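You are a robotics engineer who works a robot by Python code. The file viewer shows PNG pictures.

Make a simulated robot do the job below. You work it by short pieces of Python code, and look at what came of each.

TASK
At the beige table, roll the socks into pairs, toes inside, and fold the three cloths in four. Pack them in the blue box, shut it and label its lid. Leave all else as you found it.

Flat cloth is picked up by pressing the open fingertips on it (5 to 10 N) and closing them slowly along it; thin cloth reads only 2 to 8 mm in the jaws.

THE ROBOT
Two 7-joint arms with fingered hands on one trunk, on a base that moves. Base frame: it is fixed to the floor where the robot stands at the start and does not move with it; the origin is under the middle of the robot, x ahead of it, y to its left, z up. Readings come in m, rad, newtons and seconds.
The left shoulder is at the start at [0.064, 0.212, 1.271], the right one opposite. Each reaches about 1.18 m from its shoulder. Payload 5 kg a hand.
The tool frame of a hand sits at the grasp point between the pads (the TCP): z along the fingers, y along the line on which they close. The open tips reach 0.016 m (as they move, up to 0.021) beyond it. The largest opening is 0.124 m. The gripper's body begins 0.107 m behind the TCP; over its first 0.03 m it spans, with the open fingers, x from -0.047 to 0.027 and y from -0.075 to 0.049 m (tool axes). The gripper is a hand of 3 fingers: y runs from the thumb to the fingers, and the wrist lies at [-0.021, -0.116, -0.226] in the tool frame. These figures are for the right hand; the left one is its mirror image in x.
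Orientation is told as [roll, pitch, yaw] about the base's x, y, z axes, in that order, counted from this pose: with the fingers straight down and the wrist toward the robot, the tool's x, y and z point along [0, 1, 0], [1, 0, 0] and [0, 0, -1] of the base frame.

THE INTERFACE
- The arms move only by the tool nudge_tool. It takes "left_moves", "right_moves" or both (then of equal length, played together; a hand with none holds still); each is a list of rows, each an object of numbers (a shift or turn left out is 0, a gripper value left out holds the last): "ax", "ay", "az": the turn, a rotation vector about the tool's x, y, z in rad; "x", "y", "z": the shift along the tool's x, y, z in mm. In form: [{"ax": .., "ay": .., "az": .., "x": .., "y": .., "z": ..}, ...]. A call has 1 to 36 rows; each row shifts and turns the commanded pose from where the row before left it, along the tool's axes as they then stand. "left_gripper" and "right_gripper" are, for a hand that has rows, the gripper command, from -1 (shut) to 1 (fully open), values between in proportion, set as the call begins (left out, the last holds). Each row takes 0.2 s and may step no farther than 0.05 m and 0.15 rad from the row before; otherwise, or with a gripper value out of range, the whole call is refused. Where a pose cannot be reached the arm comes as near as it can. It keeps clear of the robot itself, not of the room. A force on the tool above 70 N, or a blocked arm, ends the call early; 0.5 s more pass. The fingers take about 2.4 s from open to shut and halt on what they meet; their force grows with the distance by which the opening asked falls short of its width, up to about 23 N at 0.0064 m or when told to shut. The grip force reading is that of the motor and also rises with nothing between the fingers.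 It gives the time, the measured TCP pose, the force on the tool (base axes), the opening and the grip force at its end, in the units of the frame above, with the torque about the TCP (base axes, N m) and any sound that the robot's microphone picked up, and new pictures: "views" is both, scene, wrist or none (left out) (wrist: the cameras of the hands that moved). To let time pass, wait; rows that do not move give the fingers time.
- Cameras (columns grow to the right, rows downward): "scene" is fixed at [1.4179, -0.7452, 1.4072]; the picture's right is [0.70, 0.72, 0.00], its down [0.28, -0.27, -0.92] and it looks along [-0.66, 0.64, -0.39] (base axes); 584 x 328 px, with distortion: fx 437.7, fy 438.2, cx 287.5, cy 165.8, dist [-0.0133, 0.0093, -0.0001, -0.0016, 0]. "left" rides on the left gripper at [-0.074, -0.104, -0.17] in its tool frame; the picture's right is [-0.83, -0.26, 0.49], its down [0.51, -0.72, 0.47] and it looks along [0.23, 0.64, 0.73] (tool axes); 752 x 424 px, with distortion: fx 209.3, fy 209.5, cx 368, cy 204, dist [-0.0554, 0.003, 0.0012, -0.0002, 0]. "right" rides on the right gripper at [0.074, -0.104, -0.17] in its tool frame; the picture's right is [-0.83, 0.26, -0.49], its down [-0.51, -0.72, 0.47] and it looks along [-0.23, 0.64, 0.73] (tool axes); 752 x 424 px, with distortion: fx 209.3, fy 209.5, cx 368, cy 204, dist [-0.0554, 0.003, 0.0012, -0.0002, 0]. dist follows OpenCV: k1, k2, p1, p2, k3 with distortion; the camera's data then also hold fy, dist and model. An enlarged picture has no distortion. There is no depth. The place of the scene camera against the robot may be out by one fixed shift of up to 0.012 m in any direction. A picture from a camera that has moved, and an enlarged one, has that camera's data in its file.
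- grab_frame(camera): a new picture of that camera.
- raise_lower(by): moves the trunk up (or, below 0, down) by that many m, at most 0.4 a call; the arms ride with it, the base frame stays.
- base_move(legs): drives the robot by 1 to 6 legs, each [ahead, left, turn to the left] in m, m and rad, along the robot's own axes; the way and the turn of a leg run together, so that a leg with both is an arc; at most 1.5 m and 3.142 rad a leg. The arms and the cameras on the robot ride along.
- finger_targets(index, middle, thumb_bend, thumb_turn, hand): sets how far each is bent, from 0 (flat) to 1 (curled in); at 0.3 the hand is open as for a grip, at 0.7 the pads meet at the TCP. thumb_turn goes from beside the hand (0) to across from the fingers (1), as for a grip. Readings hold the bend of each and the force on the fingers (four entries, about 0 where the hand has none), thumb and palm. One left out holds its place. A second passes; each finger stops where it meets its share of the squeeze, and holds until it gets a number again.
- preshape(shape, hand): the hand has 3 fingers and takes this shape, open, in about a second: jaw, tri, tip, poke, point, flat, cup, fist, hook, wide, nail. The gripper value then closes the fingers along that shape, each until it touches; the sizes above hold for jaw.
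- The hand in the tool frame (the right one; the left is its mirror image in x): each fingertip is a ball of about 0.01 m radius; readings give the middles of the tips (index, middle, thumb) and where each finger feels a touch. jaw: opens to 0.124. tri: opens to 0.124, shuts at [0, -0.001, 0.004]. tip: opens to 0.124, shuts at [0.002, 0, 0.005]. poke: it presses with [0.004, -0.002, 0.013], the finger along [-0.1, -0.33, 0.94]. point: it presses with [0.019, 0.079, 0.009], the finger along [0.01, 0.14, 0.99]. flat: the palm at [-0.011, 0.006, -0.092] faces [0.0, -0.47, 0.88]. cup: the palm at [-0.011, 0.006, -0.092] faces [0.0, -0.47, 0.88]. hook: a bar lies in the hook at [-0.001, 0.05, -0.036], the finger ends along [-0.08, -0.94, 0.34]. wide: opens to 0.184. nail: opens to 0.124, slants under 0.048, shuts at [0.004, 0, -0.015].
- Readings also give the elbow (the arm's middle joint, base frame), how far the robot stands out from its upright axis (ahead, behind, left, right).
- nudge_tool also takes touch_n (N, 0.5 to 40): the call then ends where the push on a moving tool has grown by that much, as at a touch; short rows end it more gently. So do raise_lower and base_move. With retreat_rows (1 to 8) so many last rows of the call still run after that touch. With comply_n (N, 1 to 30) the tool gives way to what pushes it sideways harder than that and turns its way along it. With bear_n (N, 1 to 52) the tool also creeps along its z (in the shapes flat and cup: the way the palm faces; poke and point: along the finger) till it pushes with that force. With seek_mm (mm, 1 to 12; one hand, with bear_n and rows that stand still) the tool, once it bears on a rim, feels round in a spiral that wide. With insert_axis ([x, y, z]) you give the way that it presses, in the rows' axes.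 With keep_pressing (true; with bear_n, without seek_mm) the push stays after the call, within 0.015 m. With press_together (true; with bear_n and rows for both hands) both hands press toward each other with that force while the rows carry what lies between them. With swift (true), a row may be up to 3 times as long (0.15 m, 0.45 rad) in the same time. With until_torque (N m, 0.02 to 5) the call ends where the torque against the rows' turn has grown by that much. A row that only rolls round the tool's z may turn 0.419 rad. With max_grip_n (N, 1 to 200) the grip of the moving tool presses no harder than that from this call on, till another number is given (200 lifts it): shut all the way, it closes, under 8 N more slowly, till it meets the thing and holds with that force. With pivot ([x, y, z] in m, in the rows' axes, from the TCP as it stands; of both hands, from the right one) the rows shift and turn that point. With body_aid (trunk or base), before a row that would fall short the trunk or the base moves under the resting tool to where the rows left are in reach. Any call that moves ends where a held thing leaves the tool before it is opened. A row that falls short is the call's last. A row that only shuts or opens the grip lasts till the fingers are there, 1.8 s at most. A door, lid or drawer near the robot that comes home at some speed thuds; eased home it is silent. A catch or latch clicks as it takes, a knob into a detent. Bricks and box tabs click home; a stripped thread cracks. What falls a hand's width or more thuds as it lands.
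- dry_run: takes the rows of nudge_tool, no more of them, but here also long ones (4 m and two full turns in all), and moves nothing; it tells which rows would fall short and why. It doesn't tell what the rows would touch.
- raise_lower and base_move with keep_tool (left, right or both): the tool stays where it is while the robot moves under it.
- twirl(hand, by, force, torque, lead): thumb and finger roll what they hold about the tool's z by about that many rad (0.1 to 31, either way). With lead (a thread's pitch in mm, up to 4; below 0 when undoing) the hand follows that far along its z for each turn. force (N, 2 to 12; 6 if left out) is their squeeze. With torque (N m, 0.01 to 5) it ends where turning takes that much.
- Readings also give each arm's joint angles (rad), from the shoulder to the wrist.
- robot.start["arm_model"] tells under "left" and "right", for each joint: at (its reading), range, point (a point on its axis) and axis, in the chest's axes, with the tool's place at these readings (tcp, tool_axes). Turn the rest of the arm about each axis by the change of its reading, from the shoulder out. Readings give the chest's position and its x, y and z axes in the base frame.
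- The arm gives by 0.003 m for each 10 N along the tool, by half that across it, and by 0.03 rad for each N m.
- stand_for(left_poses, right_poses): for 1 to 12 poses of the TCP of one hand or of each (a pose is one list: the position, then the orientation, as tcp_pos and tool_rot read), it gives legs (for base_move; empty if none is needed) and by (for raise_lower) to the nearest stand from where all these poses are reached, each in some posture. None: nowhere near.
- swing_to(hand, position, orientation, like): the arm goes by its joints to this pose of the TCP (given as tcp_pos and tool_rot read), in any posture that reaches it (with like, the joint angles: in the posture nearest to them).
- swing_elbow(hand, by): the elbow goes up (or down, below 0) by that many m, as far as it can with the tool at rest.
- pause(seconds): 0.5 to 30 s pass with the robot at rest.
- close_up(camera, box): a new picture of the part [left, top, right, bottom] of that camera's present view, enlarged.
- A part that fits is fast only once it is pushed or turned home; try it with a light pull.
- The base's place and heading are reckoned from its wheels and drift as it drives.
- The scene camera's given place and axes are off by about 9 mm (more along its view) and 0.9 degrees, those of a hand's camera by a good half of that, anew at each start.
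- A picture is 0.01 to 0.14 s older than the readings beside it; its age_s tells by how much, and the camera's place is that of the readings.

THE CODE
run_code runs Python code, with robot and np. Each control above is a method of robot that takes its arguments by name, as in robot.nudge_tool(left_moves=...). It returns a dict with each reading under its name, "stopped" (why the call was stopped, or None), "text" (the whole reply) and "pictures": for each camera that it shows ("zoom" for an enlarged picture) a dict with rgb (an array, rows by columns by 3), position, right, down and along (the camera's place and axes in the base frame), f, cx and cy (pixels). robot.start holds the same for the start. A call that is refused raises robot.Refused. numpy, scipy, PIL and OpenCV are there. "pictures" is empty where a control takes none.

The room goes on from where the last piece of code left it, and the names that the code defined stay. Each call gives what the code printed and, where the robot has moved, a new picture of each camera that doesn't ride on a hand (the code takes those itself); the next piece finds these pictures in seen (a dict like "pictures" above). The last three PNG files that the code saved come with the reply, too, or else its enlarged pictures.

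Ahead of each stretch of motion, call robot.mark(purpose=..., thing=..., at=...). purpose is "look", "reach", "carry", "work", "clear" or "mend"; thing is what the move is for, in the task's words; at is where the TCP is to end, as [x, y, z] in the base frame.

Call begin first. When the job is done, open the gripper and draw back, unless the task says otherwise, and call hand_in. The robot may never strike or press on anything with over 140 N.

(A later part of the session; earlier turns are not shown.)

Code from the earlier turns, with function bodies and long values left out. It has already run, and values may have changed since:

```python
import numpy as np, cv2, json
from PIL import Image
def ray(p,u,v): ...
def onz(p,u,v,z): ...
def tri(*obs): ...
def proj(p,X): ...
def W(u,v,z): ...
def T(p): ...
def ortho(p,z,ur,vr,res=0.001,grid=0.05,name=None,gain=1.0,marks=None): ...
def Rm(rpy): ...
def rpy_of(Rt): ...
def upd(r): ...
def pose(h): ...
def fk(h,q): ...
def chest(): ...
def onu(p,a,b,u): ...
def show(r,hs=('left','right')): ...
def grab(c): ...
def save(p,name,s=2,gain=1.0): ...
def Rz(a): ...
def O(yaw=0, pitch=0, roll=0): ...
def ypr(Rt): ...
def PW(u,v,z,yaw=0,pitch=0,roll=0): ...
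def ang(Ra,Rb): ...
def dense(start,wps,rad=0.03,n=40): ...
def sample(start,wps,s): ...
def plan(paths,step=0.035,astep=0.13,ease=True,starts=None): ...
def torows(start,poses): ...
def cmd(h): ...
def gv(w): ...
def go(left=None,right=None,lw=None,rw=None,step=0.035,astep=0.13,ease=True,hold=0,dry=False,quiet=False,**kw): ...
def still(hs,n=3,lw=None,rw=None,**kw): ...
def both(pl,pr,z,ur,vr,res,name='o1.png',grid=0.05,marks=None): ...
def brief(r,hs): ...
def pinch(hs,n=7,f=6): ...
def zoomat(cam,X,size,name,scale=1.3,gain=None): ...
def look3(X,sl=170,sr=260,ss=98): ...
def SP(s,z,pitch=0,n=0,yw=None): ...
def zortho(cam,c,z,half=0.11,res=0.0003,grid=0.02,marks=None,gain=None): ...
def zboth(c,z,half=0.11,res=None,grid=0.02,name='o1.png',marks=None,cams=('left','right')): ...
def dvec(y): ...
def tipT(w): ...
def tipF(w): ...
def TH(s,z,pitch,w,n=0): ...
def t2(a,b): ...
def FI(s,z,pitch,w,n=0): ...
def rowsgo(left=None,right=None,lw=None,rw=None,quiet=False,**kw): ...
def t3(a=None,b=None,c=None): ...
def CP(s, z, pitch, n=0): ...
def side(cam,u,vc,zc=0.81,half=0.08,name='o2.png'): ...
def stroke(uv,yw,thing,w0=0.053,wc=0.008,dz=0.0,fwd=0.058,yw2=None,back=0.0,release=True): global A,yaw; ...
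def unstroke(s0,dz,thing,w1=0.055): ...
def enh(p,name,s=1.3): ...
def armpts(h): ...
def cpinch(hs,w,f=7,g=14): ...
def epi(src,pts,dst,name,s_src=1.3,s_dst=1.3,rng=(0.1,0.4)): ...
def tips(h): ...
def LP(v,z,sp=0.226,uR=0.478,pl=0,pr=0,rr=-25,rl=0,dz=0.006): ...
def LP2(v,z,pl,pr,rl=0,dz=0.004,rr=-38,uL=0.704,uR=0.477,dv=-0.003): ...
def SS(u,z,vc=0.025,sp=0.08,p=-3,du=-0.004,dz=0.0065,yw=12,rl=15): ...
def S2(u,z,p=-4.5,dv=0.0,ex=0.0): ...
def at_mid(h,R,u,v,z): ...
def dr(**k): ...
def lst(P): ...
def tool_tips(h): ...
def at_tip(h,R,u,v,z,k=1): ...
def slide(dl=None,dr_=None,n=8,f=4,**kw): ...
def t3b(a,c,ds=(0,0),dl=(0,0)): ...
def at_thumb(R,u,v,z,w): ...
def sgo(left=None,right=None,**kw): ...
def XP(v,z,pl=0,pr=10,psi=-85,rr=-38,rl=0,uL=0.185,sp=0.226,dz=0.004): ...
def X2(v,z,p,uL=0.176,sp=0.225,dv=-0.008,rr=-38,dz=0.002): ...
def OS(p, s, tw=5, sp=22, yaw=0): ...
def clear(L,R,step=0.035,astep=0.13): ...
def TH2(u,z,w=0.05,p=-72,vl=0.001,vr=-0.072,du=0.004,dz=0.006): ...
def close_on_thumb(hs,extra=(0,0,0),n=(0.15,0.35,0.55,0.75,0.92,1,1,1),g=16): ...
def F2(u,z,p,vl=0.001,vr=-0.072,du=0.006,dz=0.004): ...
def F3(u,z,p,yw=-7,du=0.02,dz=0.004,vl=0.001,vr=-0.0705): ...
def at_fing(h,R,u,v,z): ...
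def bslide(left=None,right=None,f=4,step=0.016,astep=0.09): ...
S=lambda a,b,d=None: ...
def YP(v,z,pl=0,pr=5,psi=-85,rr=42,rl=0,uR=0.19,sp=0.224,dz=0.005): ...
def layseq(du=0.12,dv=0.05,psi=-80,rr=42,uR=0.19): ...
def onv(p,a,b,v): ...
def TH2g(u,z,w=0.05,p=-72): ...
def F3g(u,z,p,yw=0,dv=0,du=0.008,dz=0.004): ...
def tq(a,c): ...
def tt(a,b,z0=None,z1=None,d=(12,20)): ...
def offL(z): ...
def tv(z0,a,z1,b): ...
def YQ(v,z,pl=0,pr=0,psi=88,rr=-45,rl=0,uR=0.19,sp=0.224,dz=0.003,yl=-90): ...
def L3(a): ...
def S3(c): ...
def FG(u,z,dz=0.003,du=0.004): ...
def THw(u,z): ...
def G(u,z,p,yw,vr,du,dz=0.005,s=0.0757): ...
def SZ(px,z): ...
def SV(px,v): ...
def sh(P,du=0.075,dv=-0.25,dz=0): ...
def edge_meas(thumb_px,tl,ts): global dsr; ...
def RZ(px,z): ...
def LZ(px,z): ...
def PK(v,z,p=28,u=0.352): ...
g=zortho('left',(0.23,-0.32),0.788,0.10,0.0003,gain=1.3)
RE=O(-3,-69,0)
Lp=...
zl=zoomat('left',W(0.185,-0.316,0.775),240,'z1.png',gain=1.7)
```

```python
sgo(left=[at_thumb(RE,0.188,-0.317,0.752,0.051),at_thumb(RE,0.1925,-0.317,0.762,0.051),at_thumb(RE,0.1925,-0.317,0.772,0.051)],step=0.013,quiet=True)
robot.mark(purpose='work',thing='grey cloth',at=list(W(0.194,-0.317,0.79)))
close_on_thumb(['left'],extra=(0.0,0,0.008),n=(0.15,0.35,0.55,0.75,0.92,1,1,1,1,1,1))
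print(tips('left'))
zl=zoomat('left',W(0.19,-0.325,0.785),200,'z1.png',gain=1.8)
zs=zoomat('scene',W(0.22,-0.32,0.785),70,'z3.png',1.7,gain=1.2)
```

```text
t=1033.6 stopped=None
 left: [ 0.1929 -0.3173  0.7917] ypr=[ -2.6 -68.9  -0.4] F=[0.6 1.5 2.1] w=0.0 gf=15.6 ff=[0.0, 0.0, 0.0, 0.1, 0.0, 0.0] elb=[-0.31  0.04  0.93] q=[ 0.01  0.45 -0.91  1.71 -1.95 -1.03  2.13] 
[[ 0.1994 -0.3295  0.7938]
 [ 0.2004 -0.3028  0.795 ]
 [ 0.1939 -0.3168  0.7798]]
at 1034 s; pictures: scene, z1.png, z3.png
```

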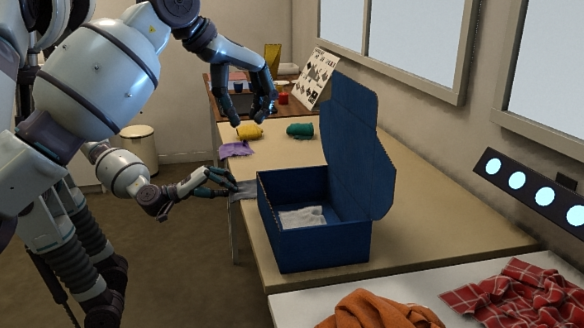

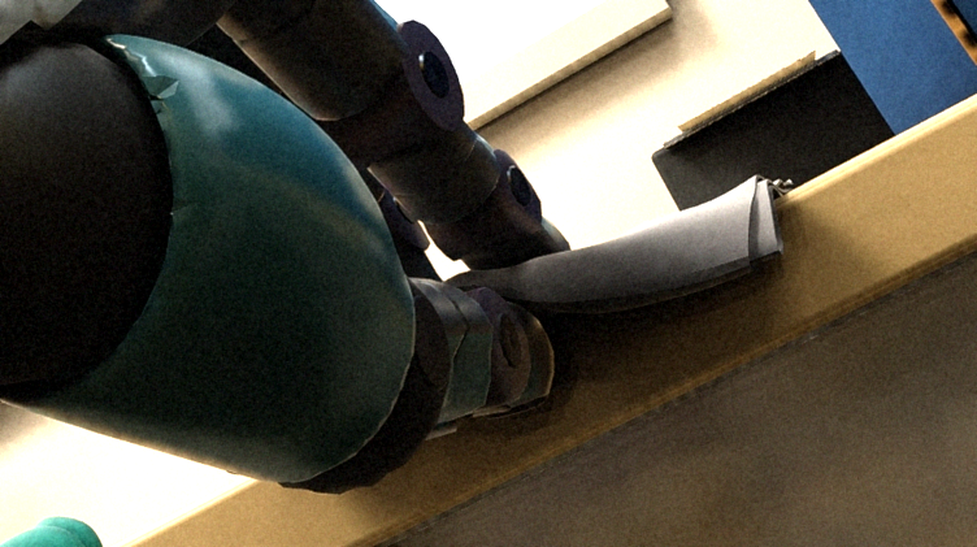

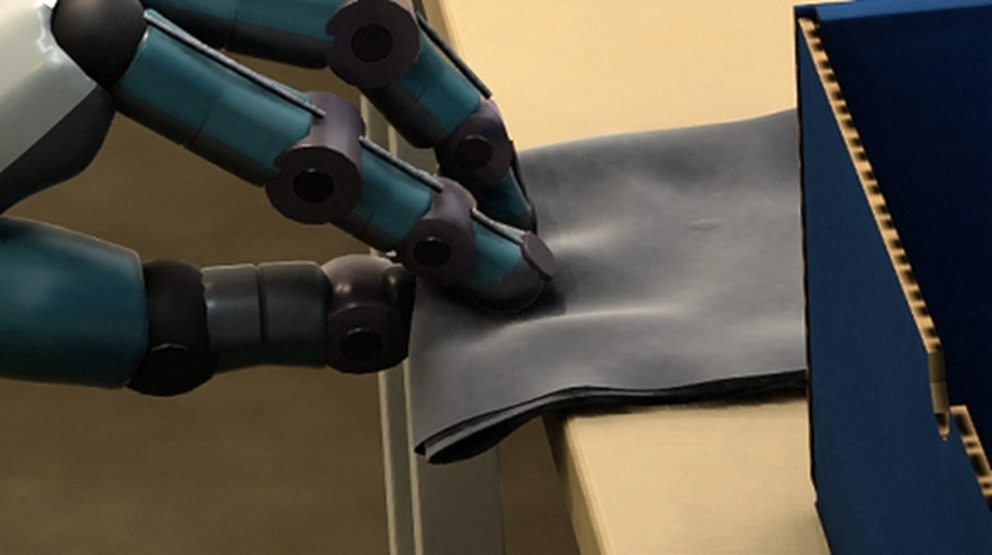

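```python
robot.mark(purpose='carry',thing='grey cloth',at=list(W(0.352,-0.585,0.825)))
Lc=[PW(0.196,-0.317,0.81,-3,-66,0),PW(0.21,-0.317,0.85,-5,-55,0),PW(0.245,-0.32,0.925,-15,-32,0),PW(0.285,-0.345,1.015,-48,0,0),PW(0.338,-0.425,1.04,-82,22,0),PK(-0.478,1.015),PK(-0.476,0.945)]
r=sgo(left=Lc,step=[0.015,0.025,0.03,0.03,0.03,0.025,0.022],astep=0.12)
zl=zoomat('left',W(0.35,-0.49,0.86),300,'z1.png',gain=1.6)
zr=zoomat('right',W(0.35,-0.48,0.87),170,'z2.png',gain=1.8)
zs=zoomat('scene',W(0.37,-0.48,0.87),130,'z3.png',1.7,gain=1.8)
```

```text
t=1039.5 stopped=None
 left: [ 0.3519 -0.4766  0.9446] ypr=[-90.   28.1   0. ] F=[-0.5  0.2 -0.3] w=0.0 gf=15.9 ff=[0.0, 0.0, 0.1, 0.1, 0.0, 0.1] elb=[ 0.16 -0.1   1.16] q=[ 1.23  0.16 -1.25  1.4   1.12 -1.56 -0.44] 
  err left [-0.1 -0.6 -0.4] 0.1
at 1040 s; pictures: scene, z1.png, z2.png, z3.png
```

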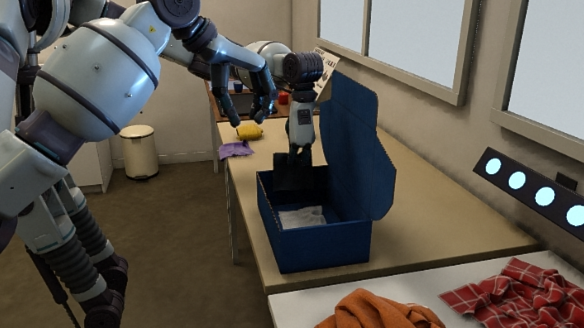

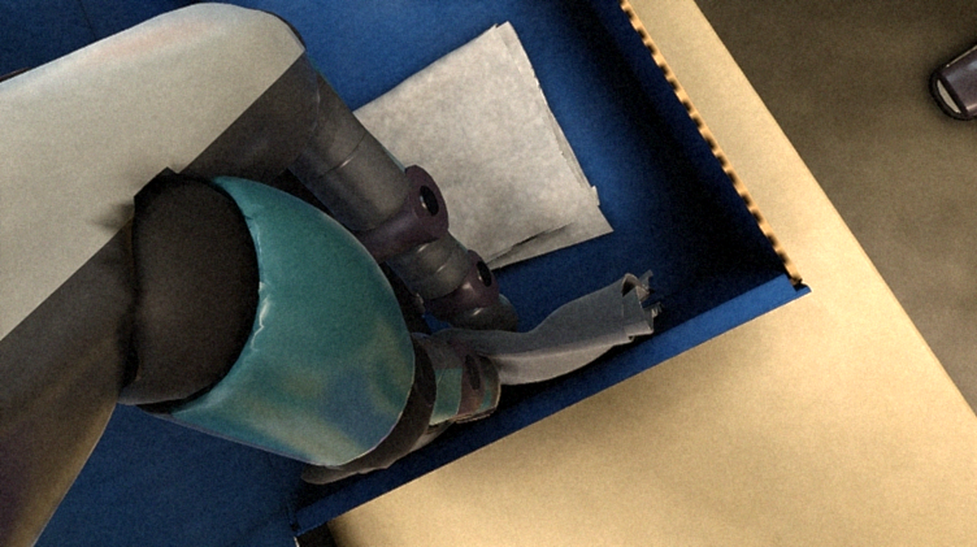

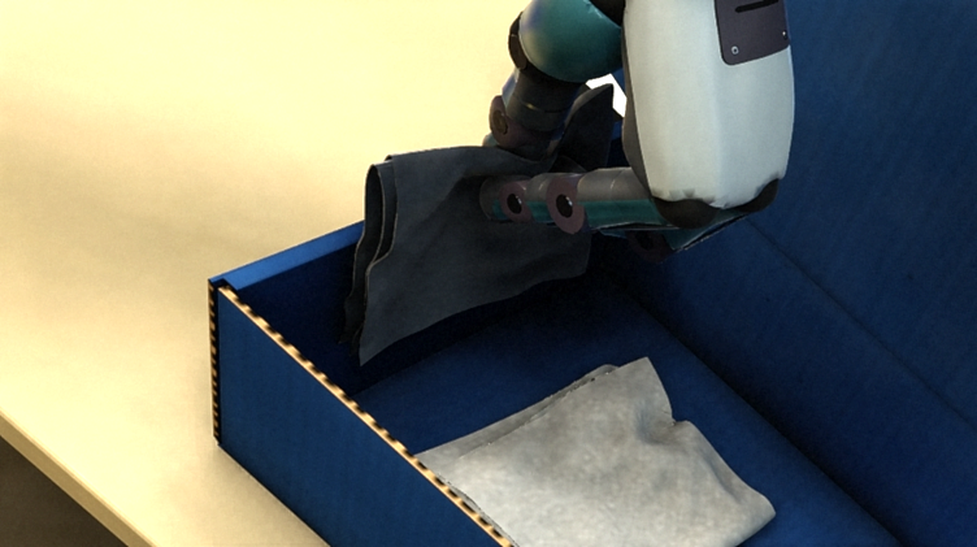

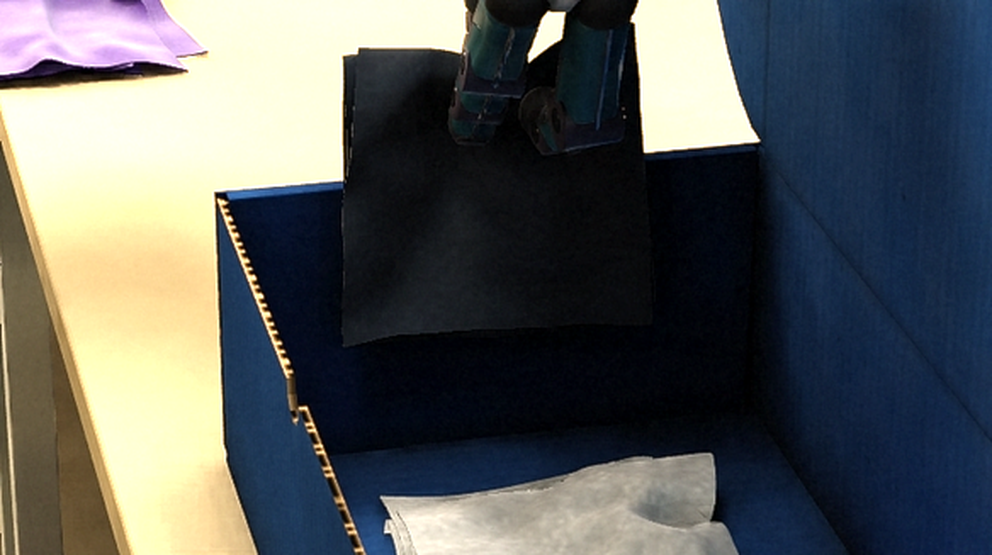

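```python
r=sgo(left=[PK(-0.476,0.903),PK(-0.497,0.876),PK(-0.53,0.853,31),PK(-0.562,0.838,33),PK(-0.586,0.827,34)],step=0.015)
zl=zoomat('left',W(0.35,-0.53,0.80),260,'z1.png',gain=2.0)
zr=zoomat('right',W(0.34,-0.54,0.81),150,'z2.png',gain=2.2)
zs=zoomat('scene',W(0.37,-0.55,0.82),130,'z3.png',1.7,gain=2.0)
```

```text
t=1042.9 stopped=None
 left: [ 0.3519 -0.5856  0.8256] ypr=[-90.2  34.   -0.2] F=[-0.6  0.3 -0.2] w=0.0 gf=16.2 ff=[0.1, 0.0, 0.0, 0.0, 0.0, 0.0] elb=[ 0.15 -0.25  1.16] q=[ 1.25 -0.15 -1.49  0.93  1.13 -1.37 -0.48] 
  err left [-0.1  0.4 -1.4] 0.2
at 1043 s; pictures: scene, z1.png, z2.png, z3.png
```

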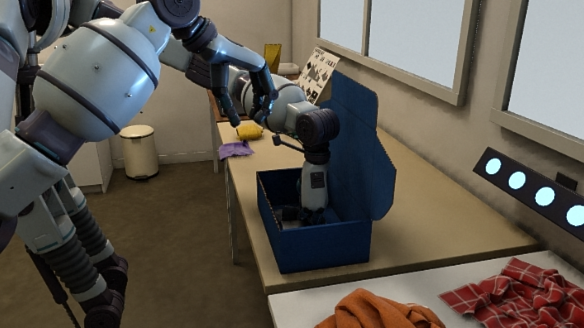

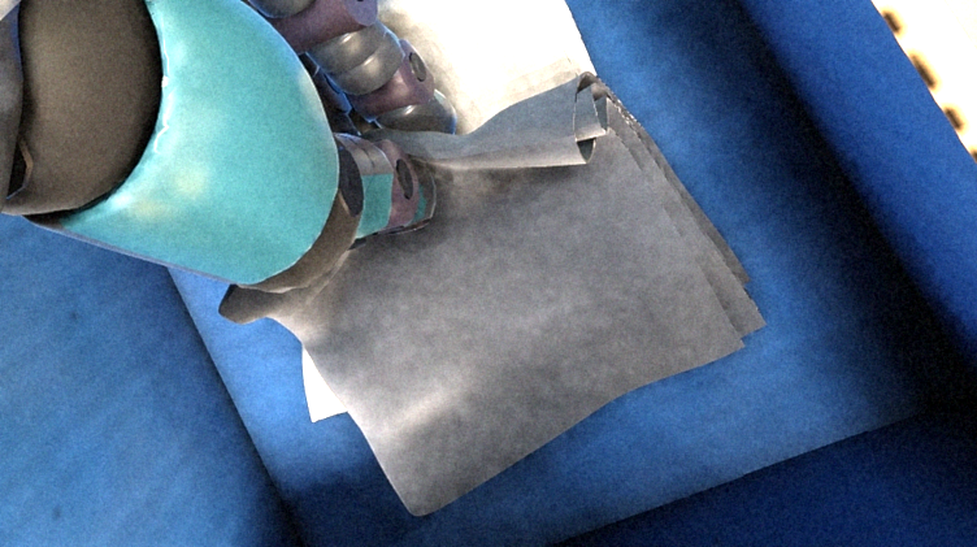

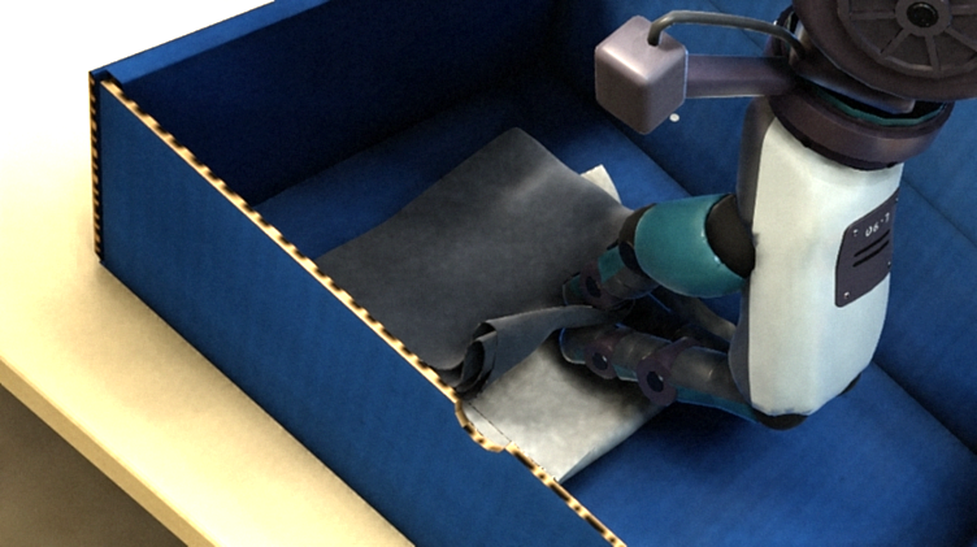

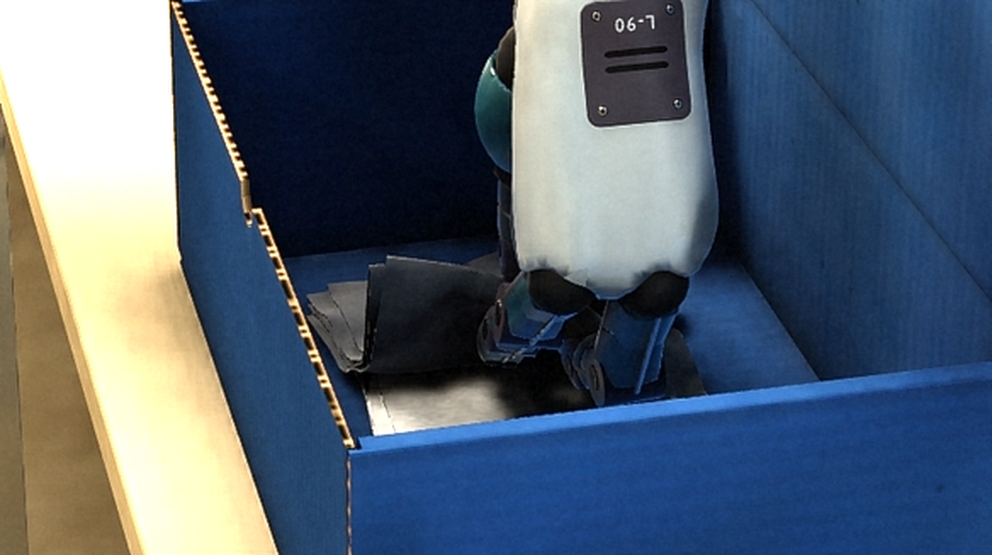

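```python
sgo(left=[PK(-0.594,0.826,42)],step=0.008,astep=0.08,quiet=True)
robot.mark(purpose='clear',thing='grey cloth',at=list(W(0.335,-0.53,0.96)))
still(['left'],2,lw=0.024)
r=sgo(left=[PK(-0.613,0.828,40),PK(-0.632,0.845,34),PK(-0.62,0.895,22),PW(0.325,-0.55,0.965,-80,8,0)],step=[0.016,0.016,0.025,0.03])
Image.fromarray(zortho('left',(0.355,-0.55),0.797,0.12,0.00033,gain=2.0)).save('o1.png')
zr=zoomat('right',W(0.34,-0.55,0.80),150,'z2.png',gain=2.2)
zs=zoomat('scene',W(0.37,-0.55,0.82),130,'z3.png',1.7,gain=2.0)
```

```text
t=1045.2 stopped=None
 left: [ 0.3517 -0.5934  0.827 ] ypr=[-89.7  42.2   0.5] F=[-0.9  0.3 -0.2] w=0.0248 gf=0.0 ff=[0.1, 0.0, 0.1, 0.0, 0.1, 0.1] elb=[ 0.14 -0.3   1.18] q=[ 1.26 -0.26 -1.54  0.77  1.1  -1.44 -0.49] 
t=1047.7 stopped=None
 left: [ 0.3251 -0.5507  0.9653] ypr=[-80.1   8.    0. ] F=[-0.5  0.6 -0.7] w=0.0244 gf=0.1 ff=[0.1, 0.1, 0.0, 0.1, 0.0, 0.1] elb=[ 0.16 -0.06  1.18] q=[ 1.28  0.24 -1.36  1.56  1.23 -1.16 -0.16] 
  err left [ 0.1 -0.7  0.3] 0.1
at 1048 s; pictures: scene, o1.png, z2.png, z3.png
```

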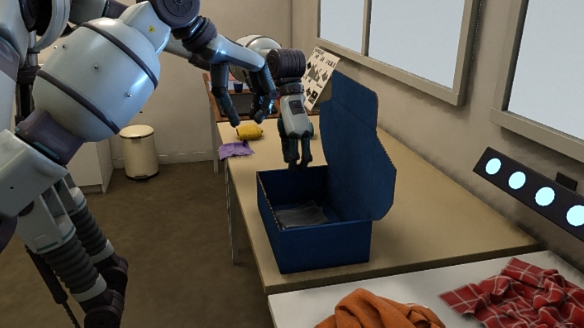

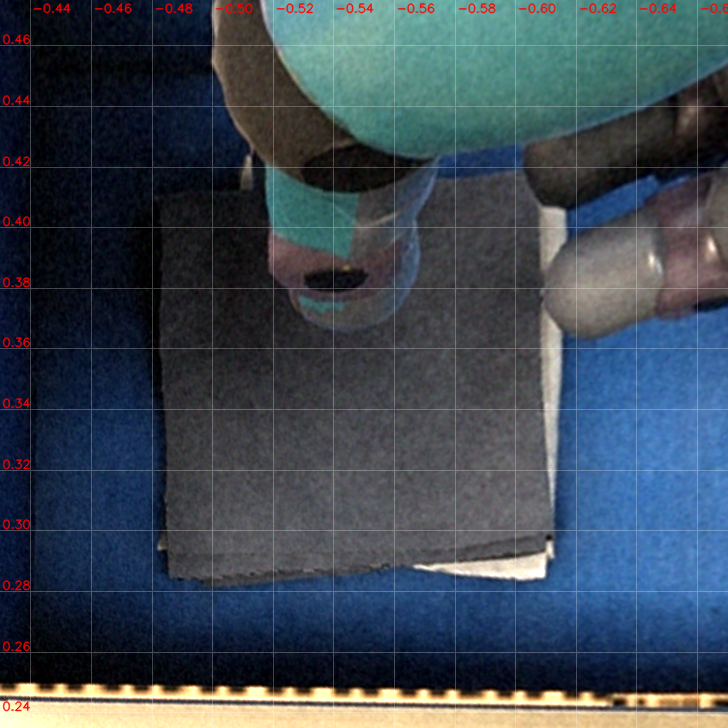

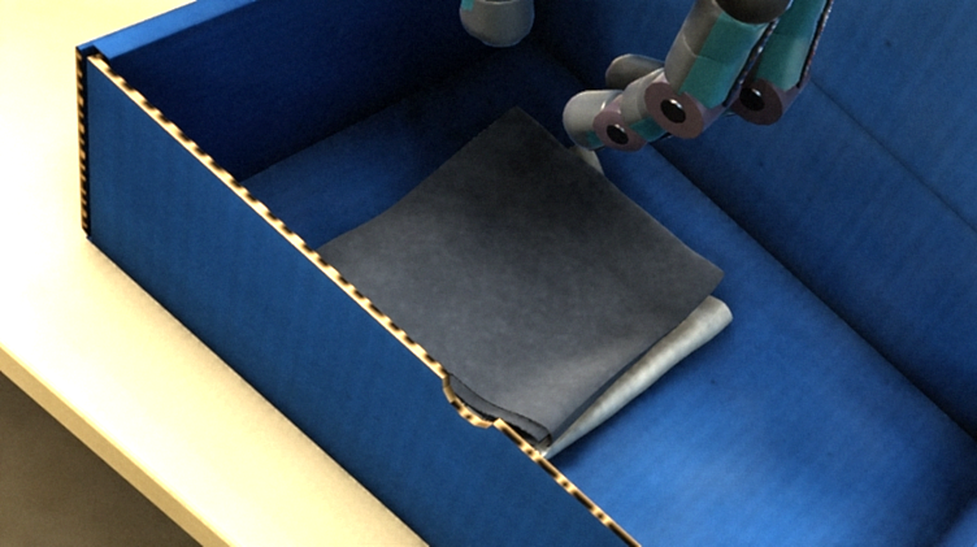

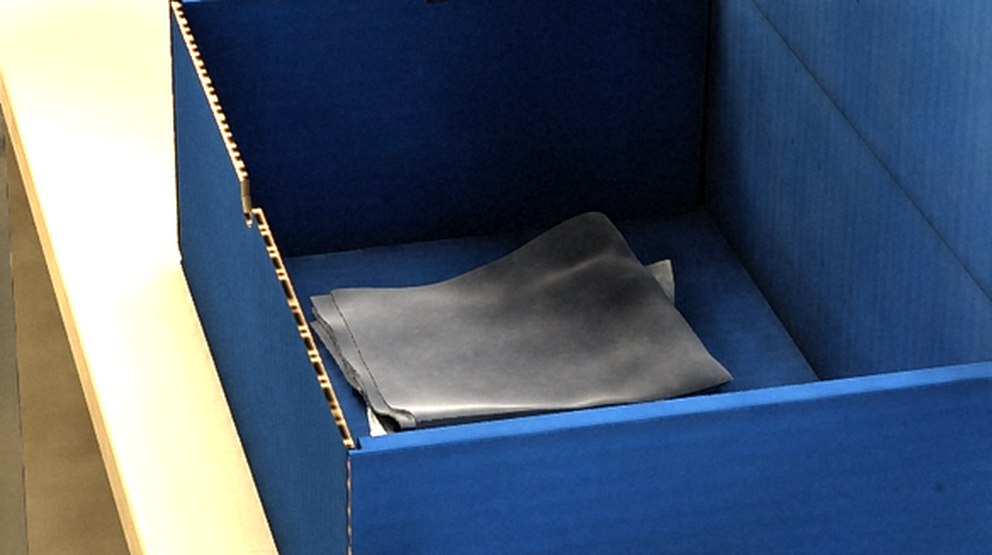

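```python
robot.mark(purpose='reach',thing='purple cloth',at=list(W(0.19,0.045,0.785)))
r=sgo(left=[PW(0.29,-0.36,0.985,-55,-3,0),PW(0.235,-0.05,0.95,-15,-10,0),PW(0.215,0.06,0.92,-5,-18,0)],lw=0.052,step=0.042)
Image.fromarray(np.hstack([zortho('left',(0.25,0.05),0.79,0.10,0.0003,gain=1.6),zortho('left',(0.31,0.18),0.81,0.10,0.0003,gain=1.2)])).save('o1.png')
zs=zoomat('scene',W(0.26,0.07,0.79),80,'z3.png',1.7,gain=1.3)
```

```text
t=1051.3 stopped=None
 left: [0.2126 0.0595 0.9186] ypr=[ -5.  -17.7  -0. ] F=[0.5 0.5 0.1] w=0.05 gf=0.0 ff=[0.0, 0.0, 0.0, 0.0, 0.1, 0.0] elb=[-0.24  0.34  1.34] q=[ 0.44  1.56 -1.02  2.22 -0.19 -0.59  1.66] 
  err left [-2.4 -0.5 -1.4] 0.3
at 1051 s; pictures: scene, o1.png, z3.png
```

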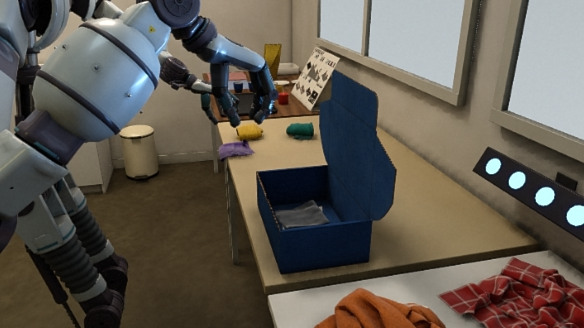

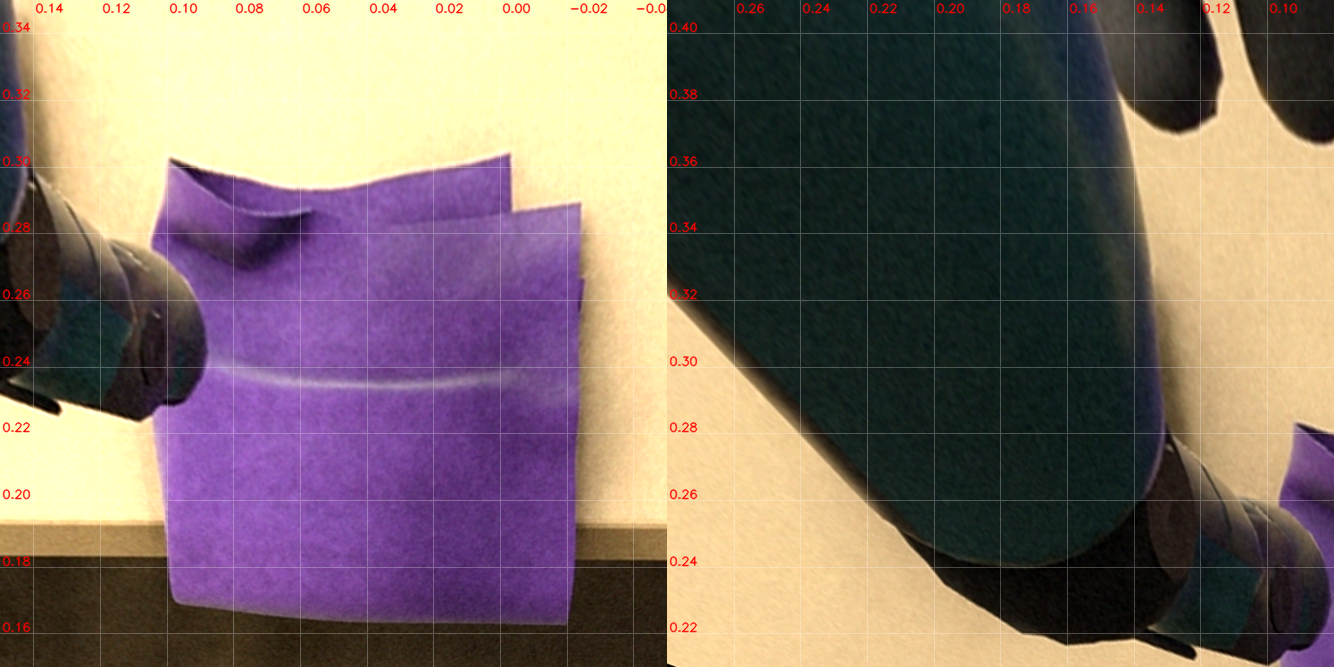

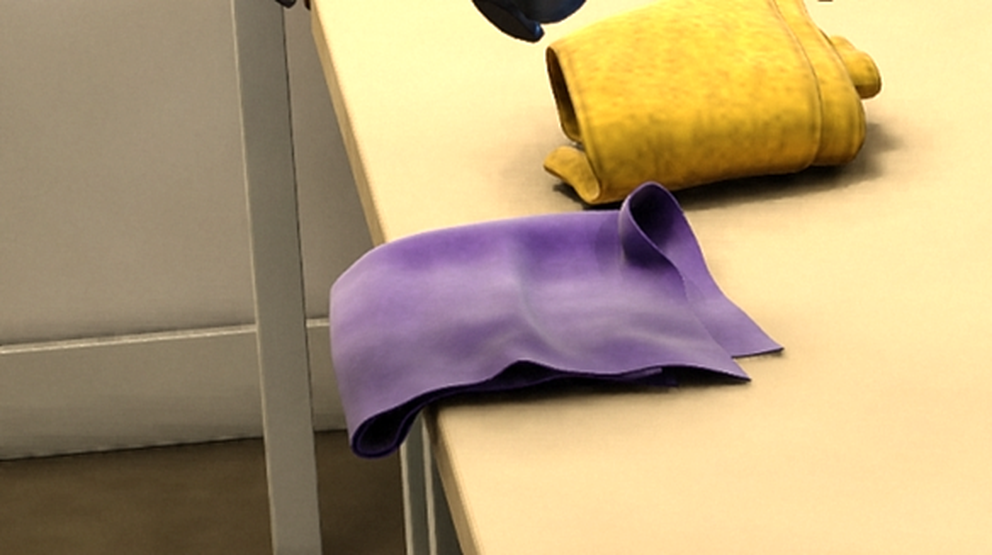

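```python
RE=O(-2,-69,0)
Lp=[PW(0.165,0.05,0.875,-4,-42,0),PW(0.14,0.042,0.82,-3,-60,0),at_thumb(RE,0.146,0.04,0.742,0.05)]
sgo(left=Lp)
print(tips('left'))
zl=zoomat('left',W(0.185,0.04,0.772),240,'z1.png',gain=1.9)
zs=zoomat('scene',W(0.2,0.04,0.78),64,'z3.png',1.7,gain=1.3)
```

```text
t=1053.8 stopped=None
 left: [0.1568 0.0399 0.7772] ypr=[ -1.5 -69.2  -0.4] F=[ 1.   1.9 -0.3] w=0.05 gf=0.0 ff=[0.0, 0.0, 0.0, 0.0, 0.1, 0.0] elb=[-0.25  0.26  1.12] q=[ 0.2   1.07 -1.26  1.63 -1.7  -1.44  2.62] 
  err left [0.6 0.2 0.3] 0.3
[[0.1739 0.0318 0.8091]
 [0.1752 0.0554 0.8095]
 [0.1473 0.0405 0.7416]]
at 1054 s; pictures: scene, z1.png, z3.png
```

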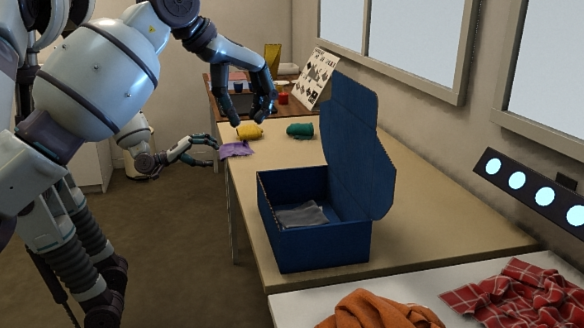

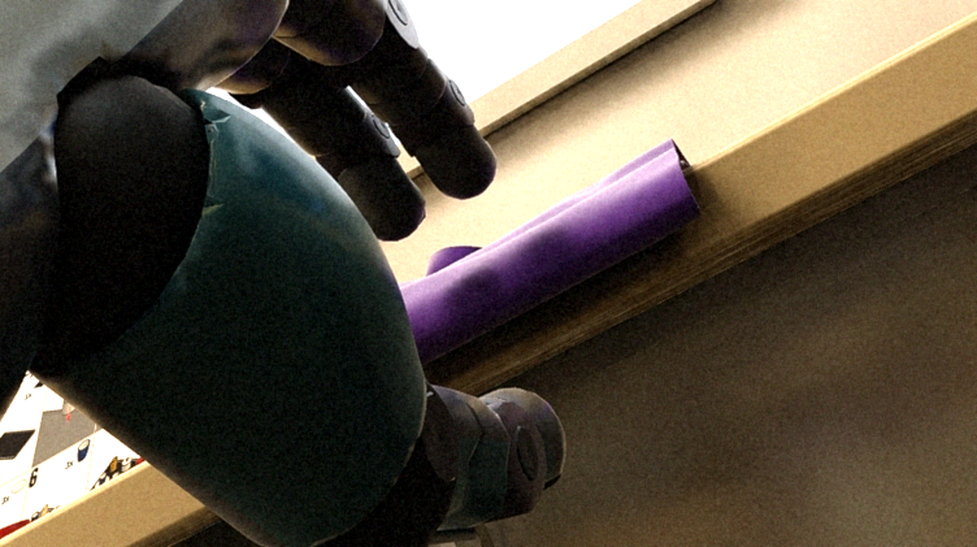

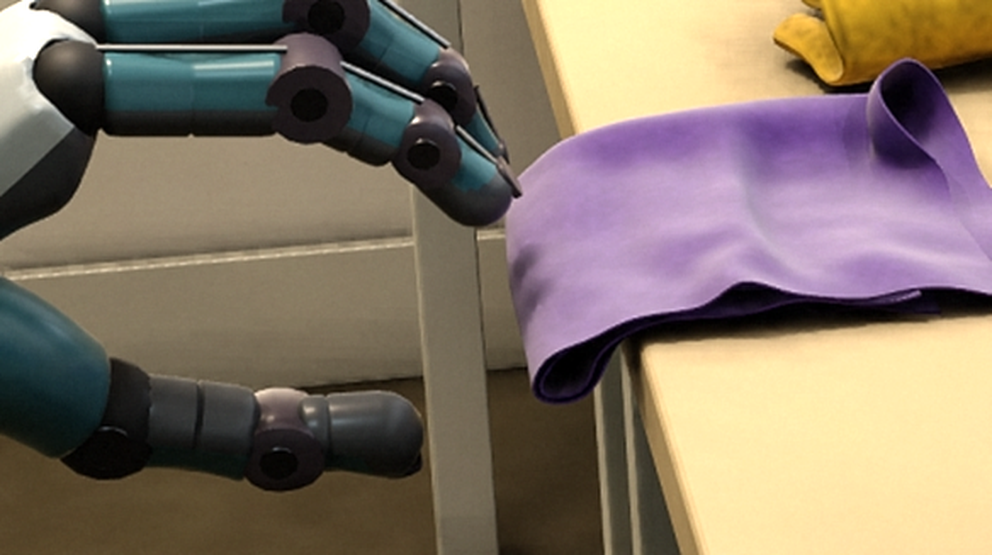

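```python
print('table edge (u,z)',edge_meas((385,430),(700,165),(638,345)))
print('fold end',t3(L3((697,205)),None,S3((540,395))))
for px in [(520,315),(640,252),(440,355)]:
    q=L3(px); print(px,T(onu(zl,q[0]/1.3,q[1]/1.3,0.183)).round(4))
```

```text
table edge (u,z) [0.2076 0.7841]
fold end (array([ 0.1831, -0.0199,  0.7712]), [0.0005, 0.0005])
(520, 315) [0.183  0.0371 0.7671]
(640, 252) [ 0.183  -0.0008  0.7669]
(440, 355) [0.183  0.0637 0.7677]
at 1054 s; pictures: none, as the robot has not moved
```

```python
sgo(left=[at_thumb(RE,0.189,0.041,0.750,0.051),at_thumb(RE,0.1925,0.041,0.761,0.051),at_thumb(RE,0.191,0.041,0.772,0.051)],step=0.013,quiet=True)
robot.mark(purpose='work',thing='purple cloth',at=list(W(0.192,0.041,0.793)))
close_on_thumb(['left'],extra=(0.0,0,0.010),n=(0.15,0.35,0.55,0.75,0.92,1,1,1,1,1,1))
print(tips('left'))
zl=zoomat('left',W(0.19,0.035,0.785),200,'z1.png',gain=1.8)
zs=zoomat('scene',W(0.24,0.04,0.785),64,'z3.png',1.7,gain=1.2)
Lc=[PW(0.195,0.041,0.812,-2,-66,0),PW(0.21,0.04,0.85,-4,-55,0),PW(0.25,0.03,0.935,-14,-32,0),PW(0.29,-0.10,1.02,-42,-4,0),PW(0.325,-0.33,1.055,-76,20,0),PK(-0.47,1.05),PK(-0.478,0.975)]
print(dr(left=Lc+[PK(-0.476,0.89),PK(-0.55,0.84,36)]))
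```

```text
t=1058.2 stopped=None
 left: [0.1925 0.0407 0.7931] ypr=[ -1.6 -69.2  -0.3] F=[0.5 1.7 0.6] w=0.0 gf=16.4 ff=[0.0, 0.0, 0.1, 0.0, 0.1, 0.0] elb=[-0.24  0.27  1.12] q=[ 0.23  1.08 -1.23  1.65 -1.68 -1.38  2.61] 
[[0.199  0.0301 0.7956]
 [0.2002 0.0555 0.7957]
 [0.1912 0.041  0.779 ]]
30 rows: every row is in reach
at 1060 s; pictures: scene, z1.png, z3.png
```

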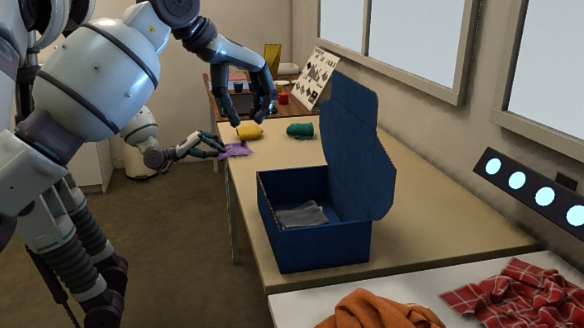

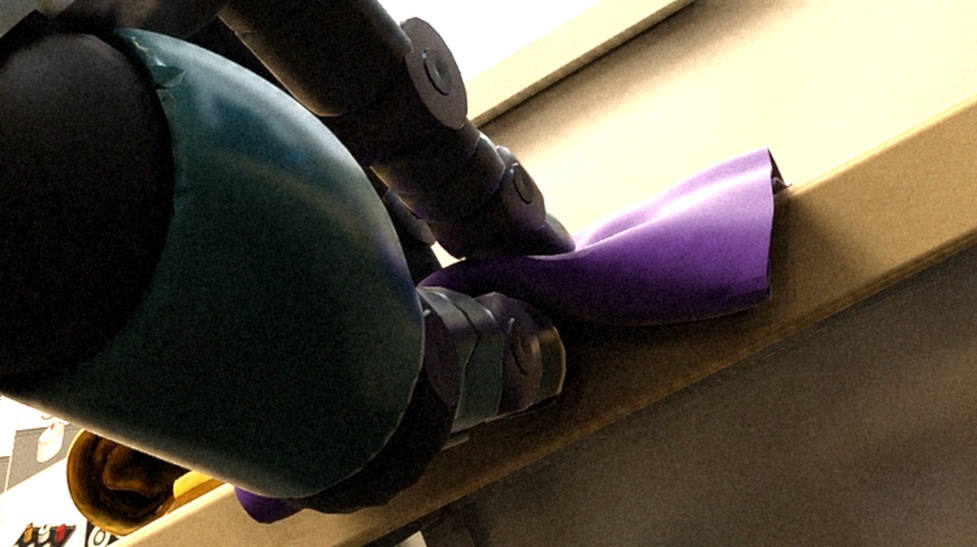

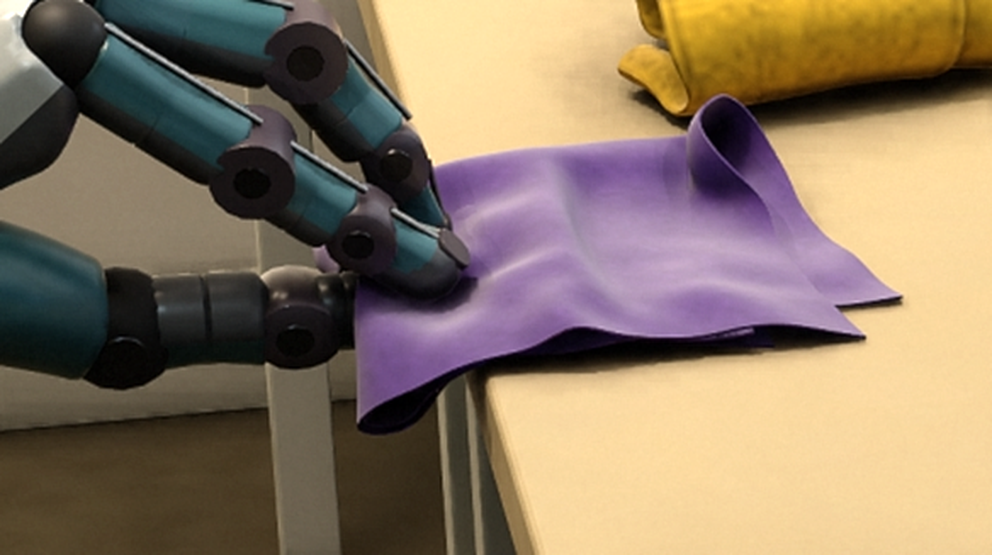

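```python
robot.mark(purpose='carry',thing='purple cloth',at=list(W(0.352,-0.55,0.84)))
r=sgo(left=Lc[:-1]+[PK(-0.48,1.02)],step=[0.015,0.025,0.03,0.035,0.04,0.03,0.02],astep=0.12)
zl=zoomat('left',W(0.35,-0.48,0.95),260,'z1.png',gain=1.6)
zr=zoomat('right',W(0.35,-0.48,0.96),170,'z2.png',gain=1.8)
zs=zoomat('scene',W(0.37,-0.48,0.96),130,'z3.png',1.7,gain=2.0)
```

```text
t=1065.8 stopped=None
 left: [ 0.3537 -0.4807  1.0169] ypr=[-90.2  28.3  -0.6] F=[-0.9  0.4  0.3] w=0.0 gf=15.8 ff=[0.0, 0.0, 0.0, 0.1, 0.0, 0.0] elb=[ 0.2  -0.08  1.28] q=[ 1.52  0.19 -1.51  1.43  1.43 -1.42 -0.34] 
  err left [ 1.7 -0.7 -3.1] 0.6
at 1069 s; pictures: scene, z1.png, z2.png, z3.png
```

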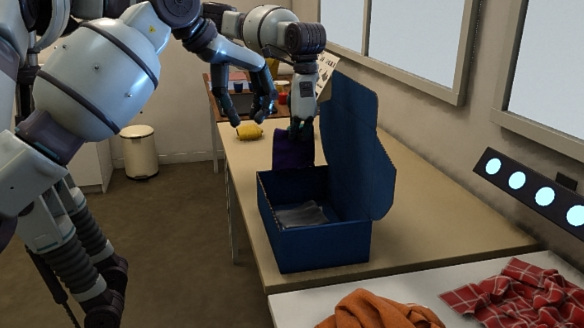

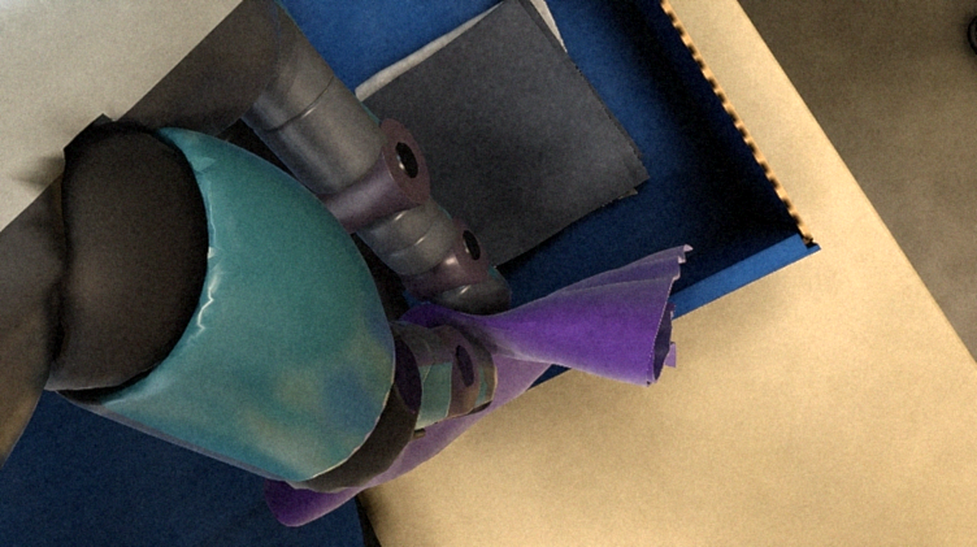

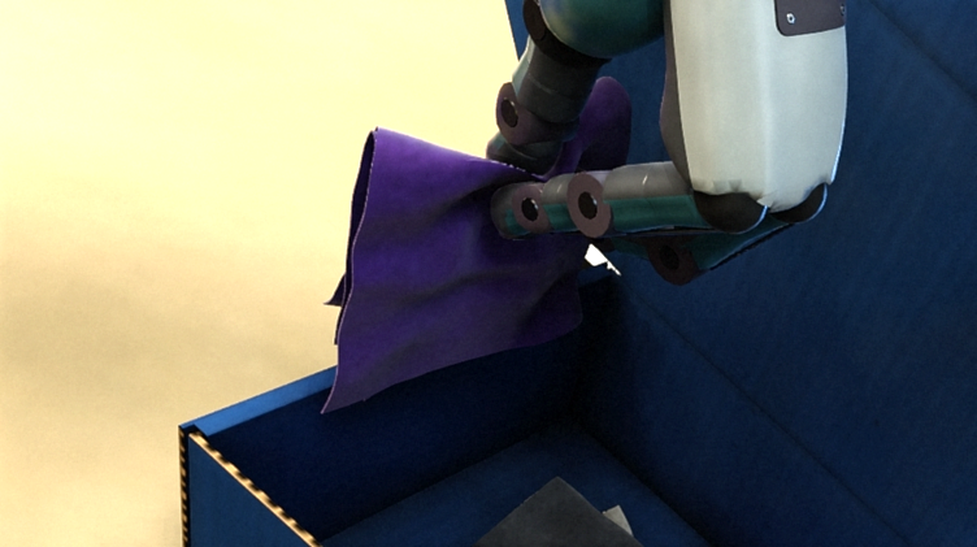

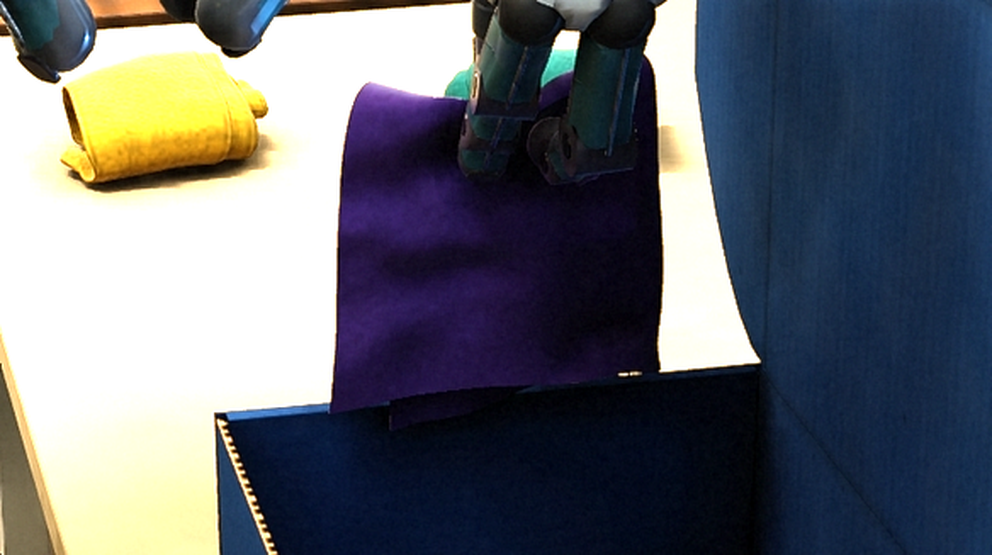

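```python
print('L1',t2(L3((690,248)),(321,413)),'short a',t2(L3((676,365)),(323,303)),'short b',t2(L3((672,312)),(335,343)))
print('rim corner',t2(L3((820,248)),(179,427)), LZ((820,248),0.896), LZ((800,234),0.896))
print('far bottom',t2(L3((290,525)),(580,322)))
epi(zl,[L3((690,248)),L3((676,365)),L3((290,525)),L3((672,312))],zr,'z2.png',rng=(0.24,0.40))
```

```text
L1 (array([ 0.2833, -0.4635,  0.909 ]), [0.0023, 0.0023]) short a (array([ 0.3094, -0.4304,  0.9263]), [0.0012, 0.0012]) short b (array([ 0.3011, -0.4471,  0.9238]), [0.0014, 0.0014])
rim corner (array([ 0.2434, -0.4417,  0.9033]), [0.0012, 0.0012]) [ 0.2434 -0.442   0.896 ] [ 0.2468 -0.45    0.896 ]
far bottom (array([ 0.5143, -0.4262,  0.8302]), [0.03, 0.03])
at 1069 s; pictures: z2.png
```

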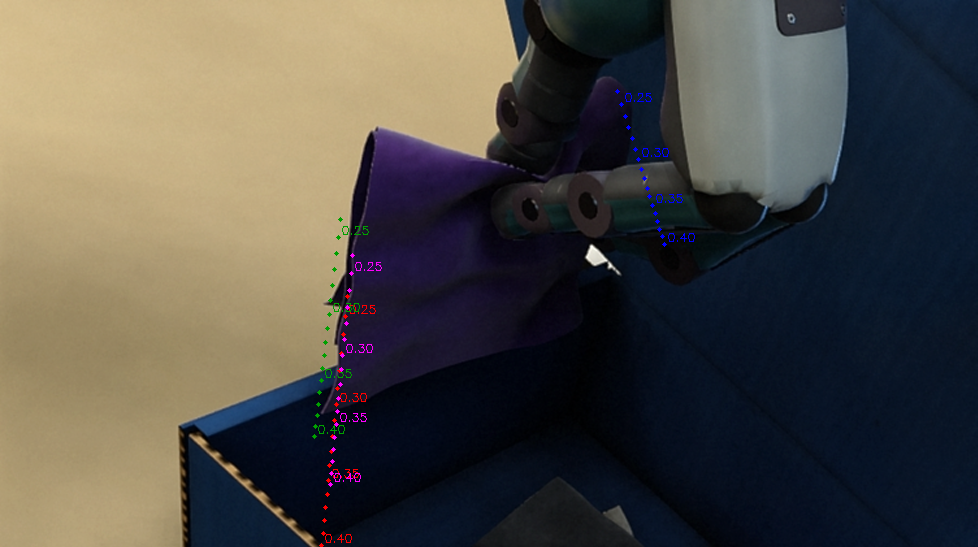

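```python
def PK(v,z,p=28,u=0.35): return PW(u,v,z,-90,p,0)
r=sgo(left=[PK(-0.506,1.005,26),PK(-0.503,0.93,26),PK(-0.512,0.903,27),PK(-0.542,0.873,31),PK(-0.572,0.853,35)],step=[0.018,0.022,0.015,0.015,0.015])
zl=zoomat('left',W(0.35,-0.53,0.81),260,'z1.png',gain=2.0)
zr=zoomat('right',W(0.34,-0.53,0.82),150,'z2.png',gain=2.2)
zs=zoomat('scene',W(0.37,-0.54,0.83),130,'z3.png',1.7,gain=2.0)
```

```text
t=1075.5 stopped=None
 left: [ 0.3503 -0.5722  0.8533] ypr=[-89.8  34.8   0. ] F=[-0.7  0.4  0. ] w=0.0 gf=15.5 ff=[0.0, 0.0, 0.1, 0.1, 0.1, 0.0] elb=[ 0.17 -0.23  1.21] q=[ 1.37 -0.11 -1.66  1.02  1.31 -1.32 -0.4 ] 
  err left [ 0.3 -0.2  0.3] 0.3
at 1078 s; pictures: scene, z1.png, z2.png, z3.png
```

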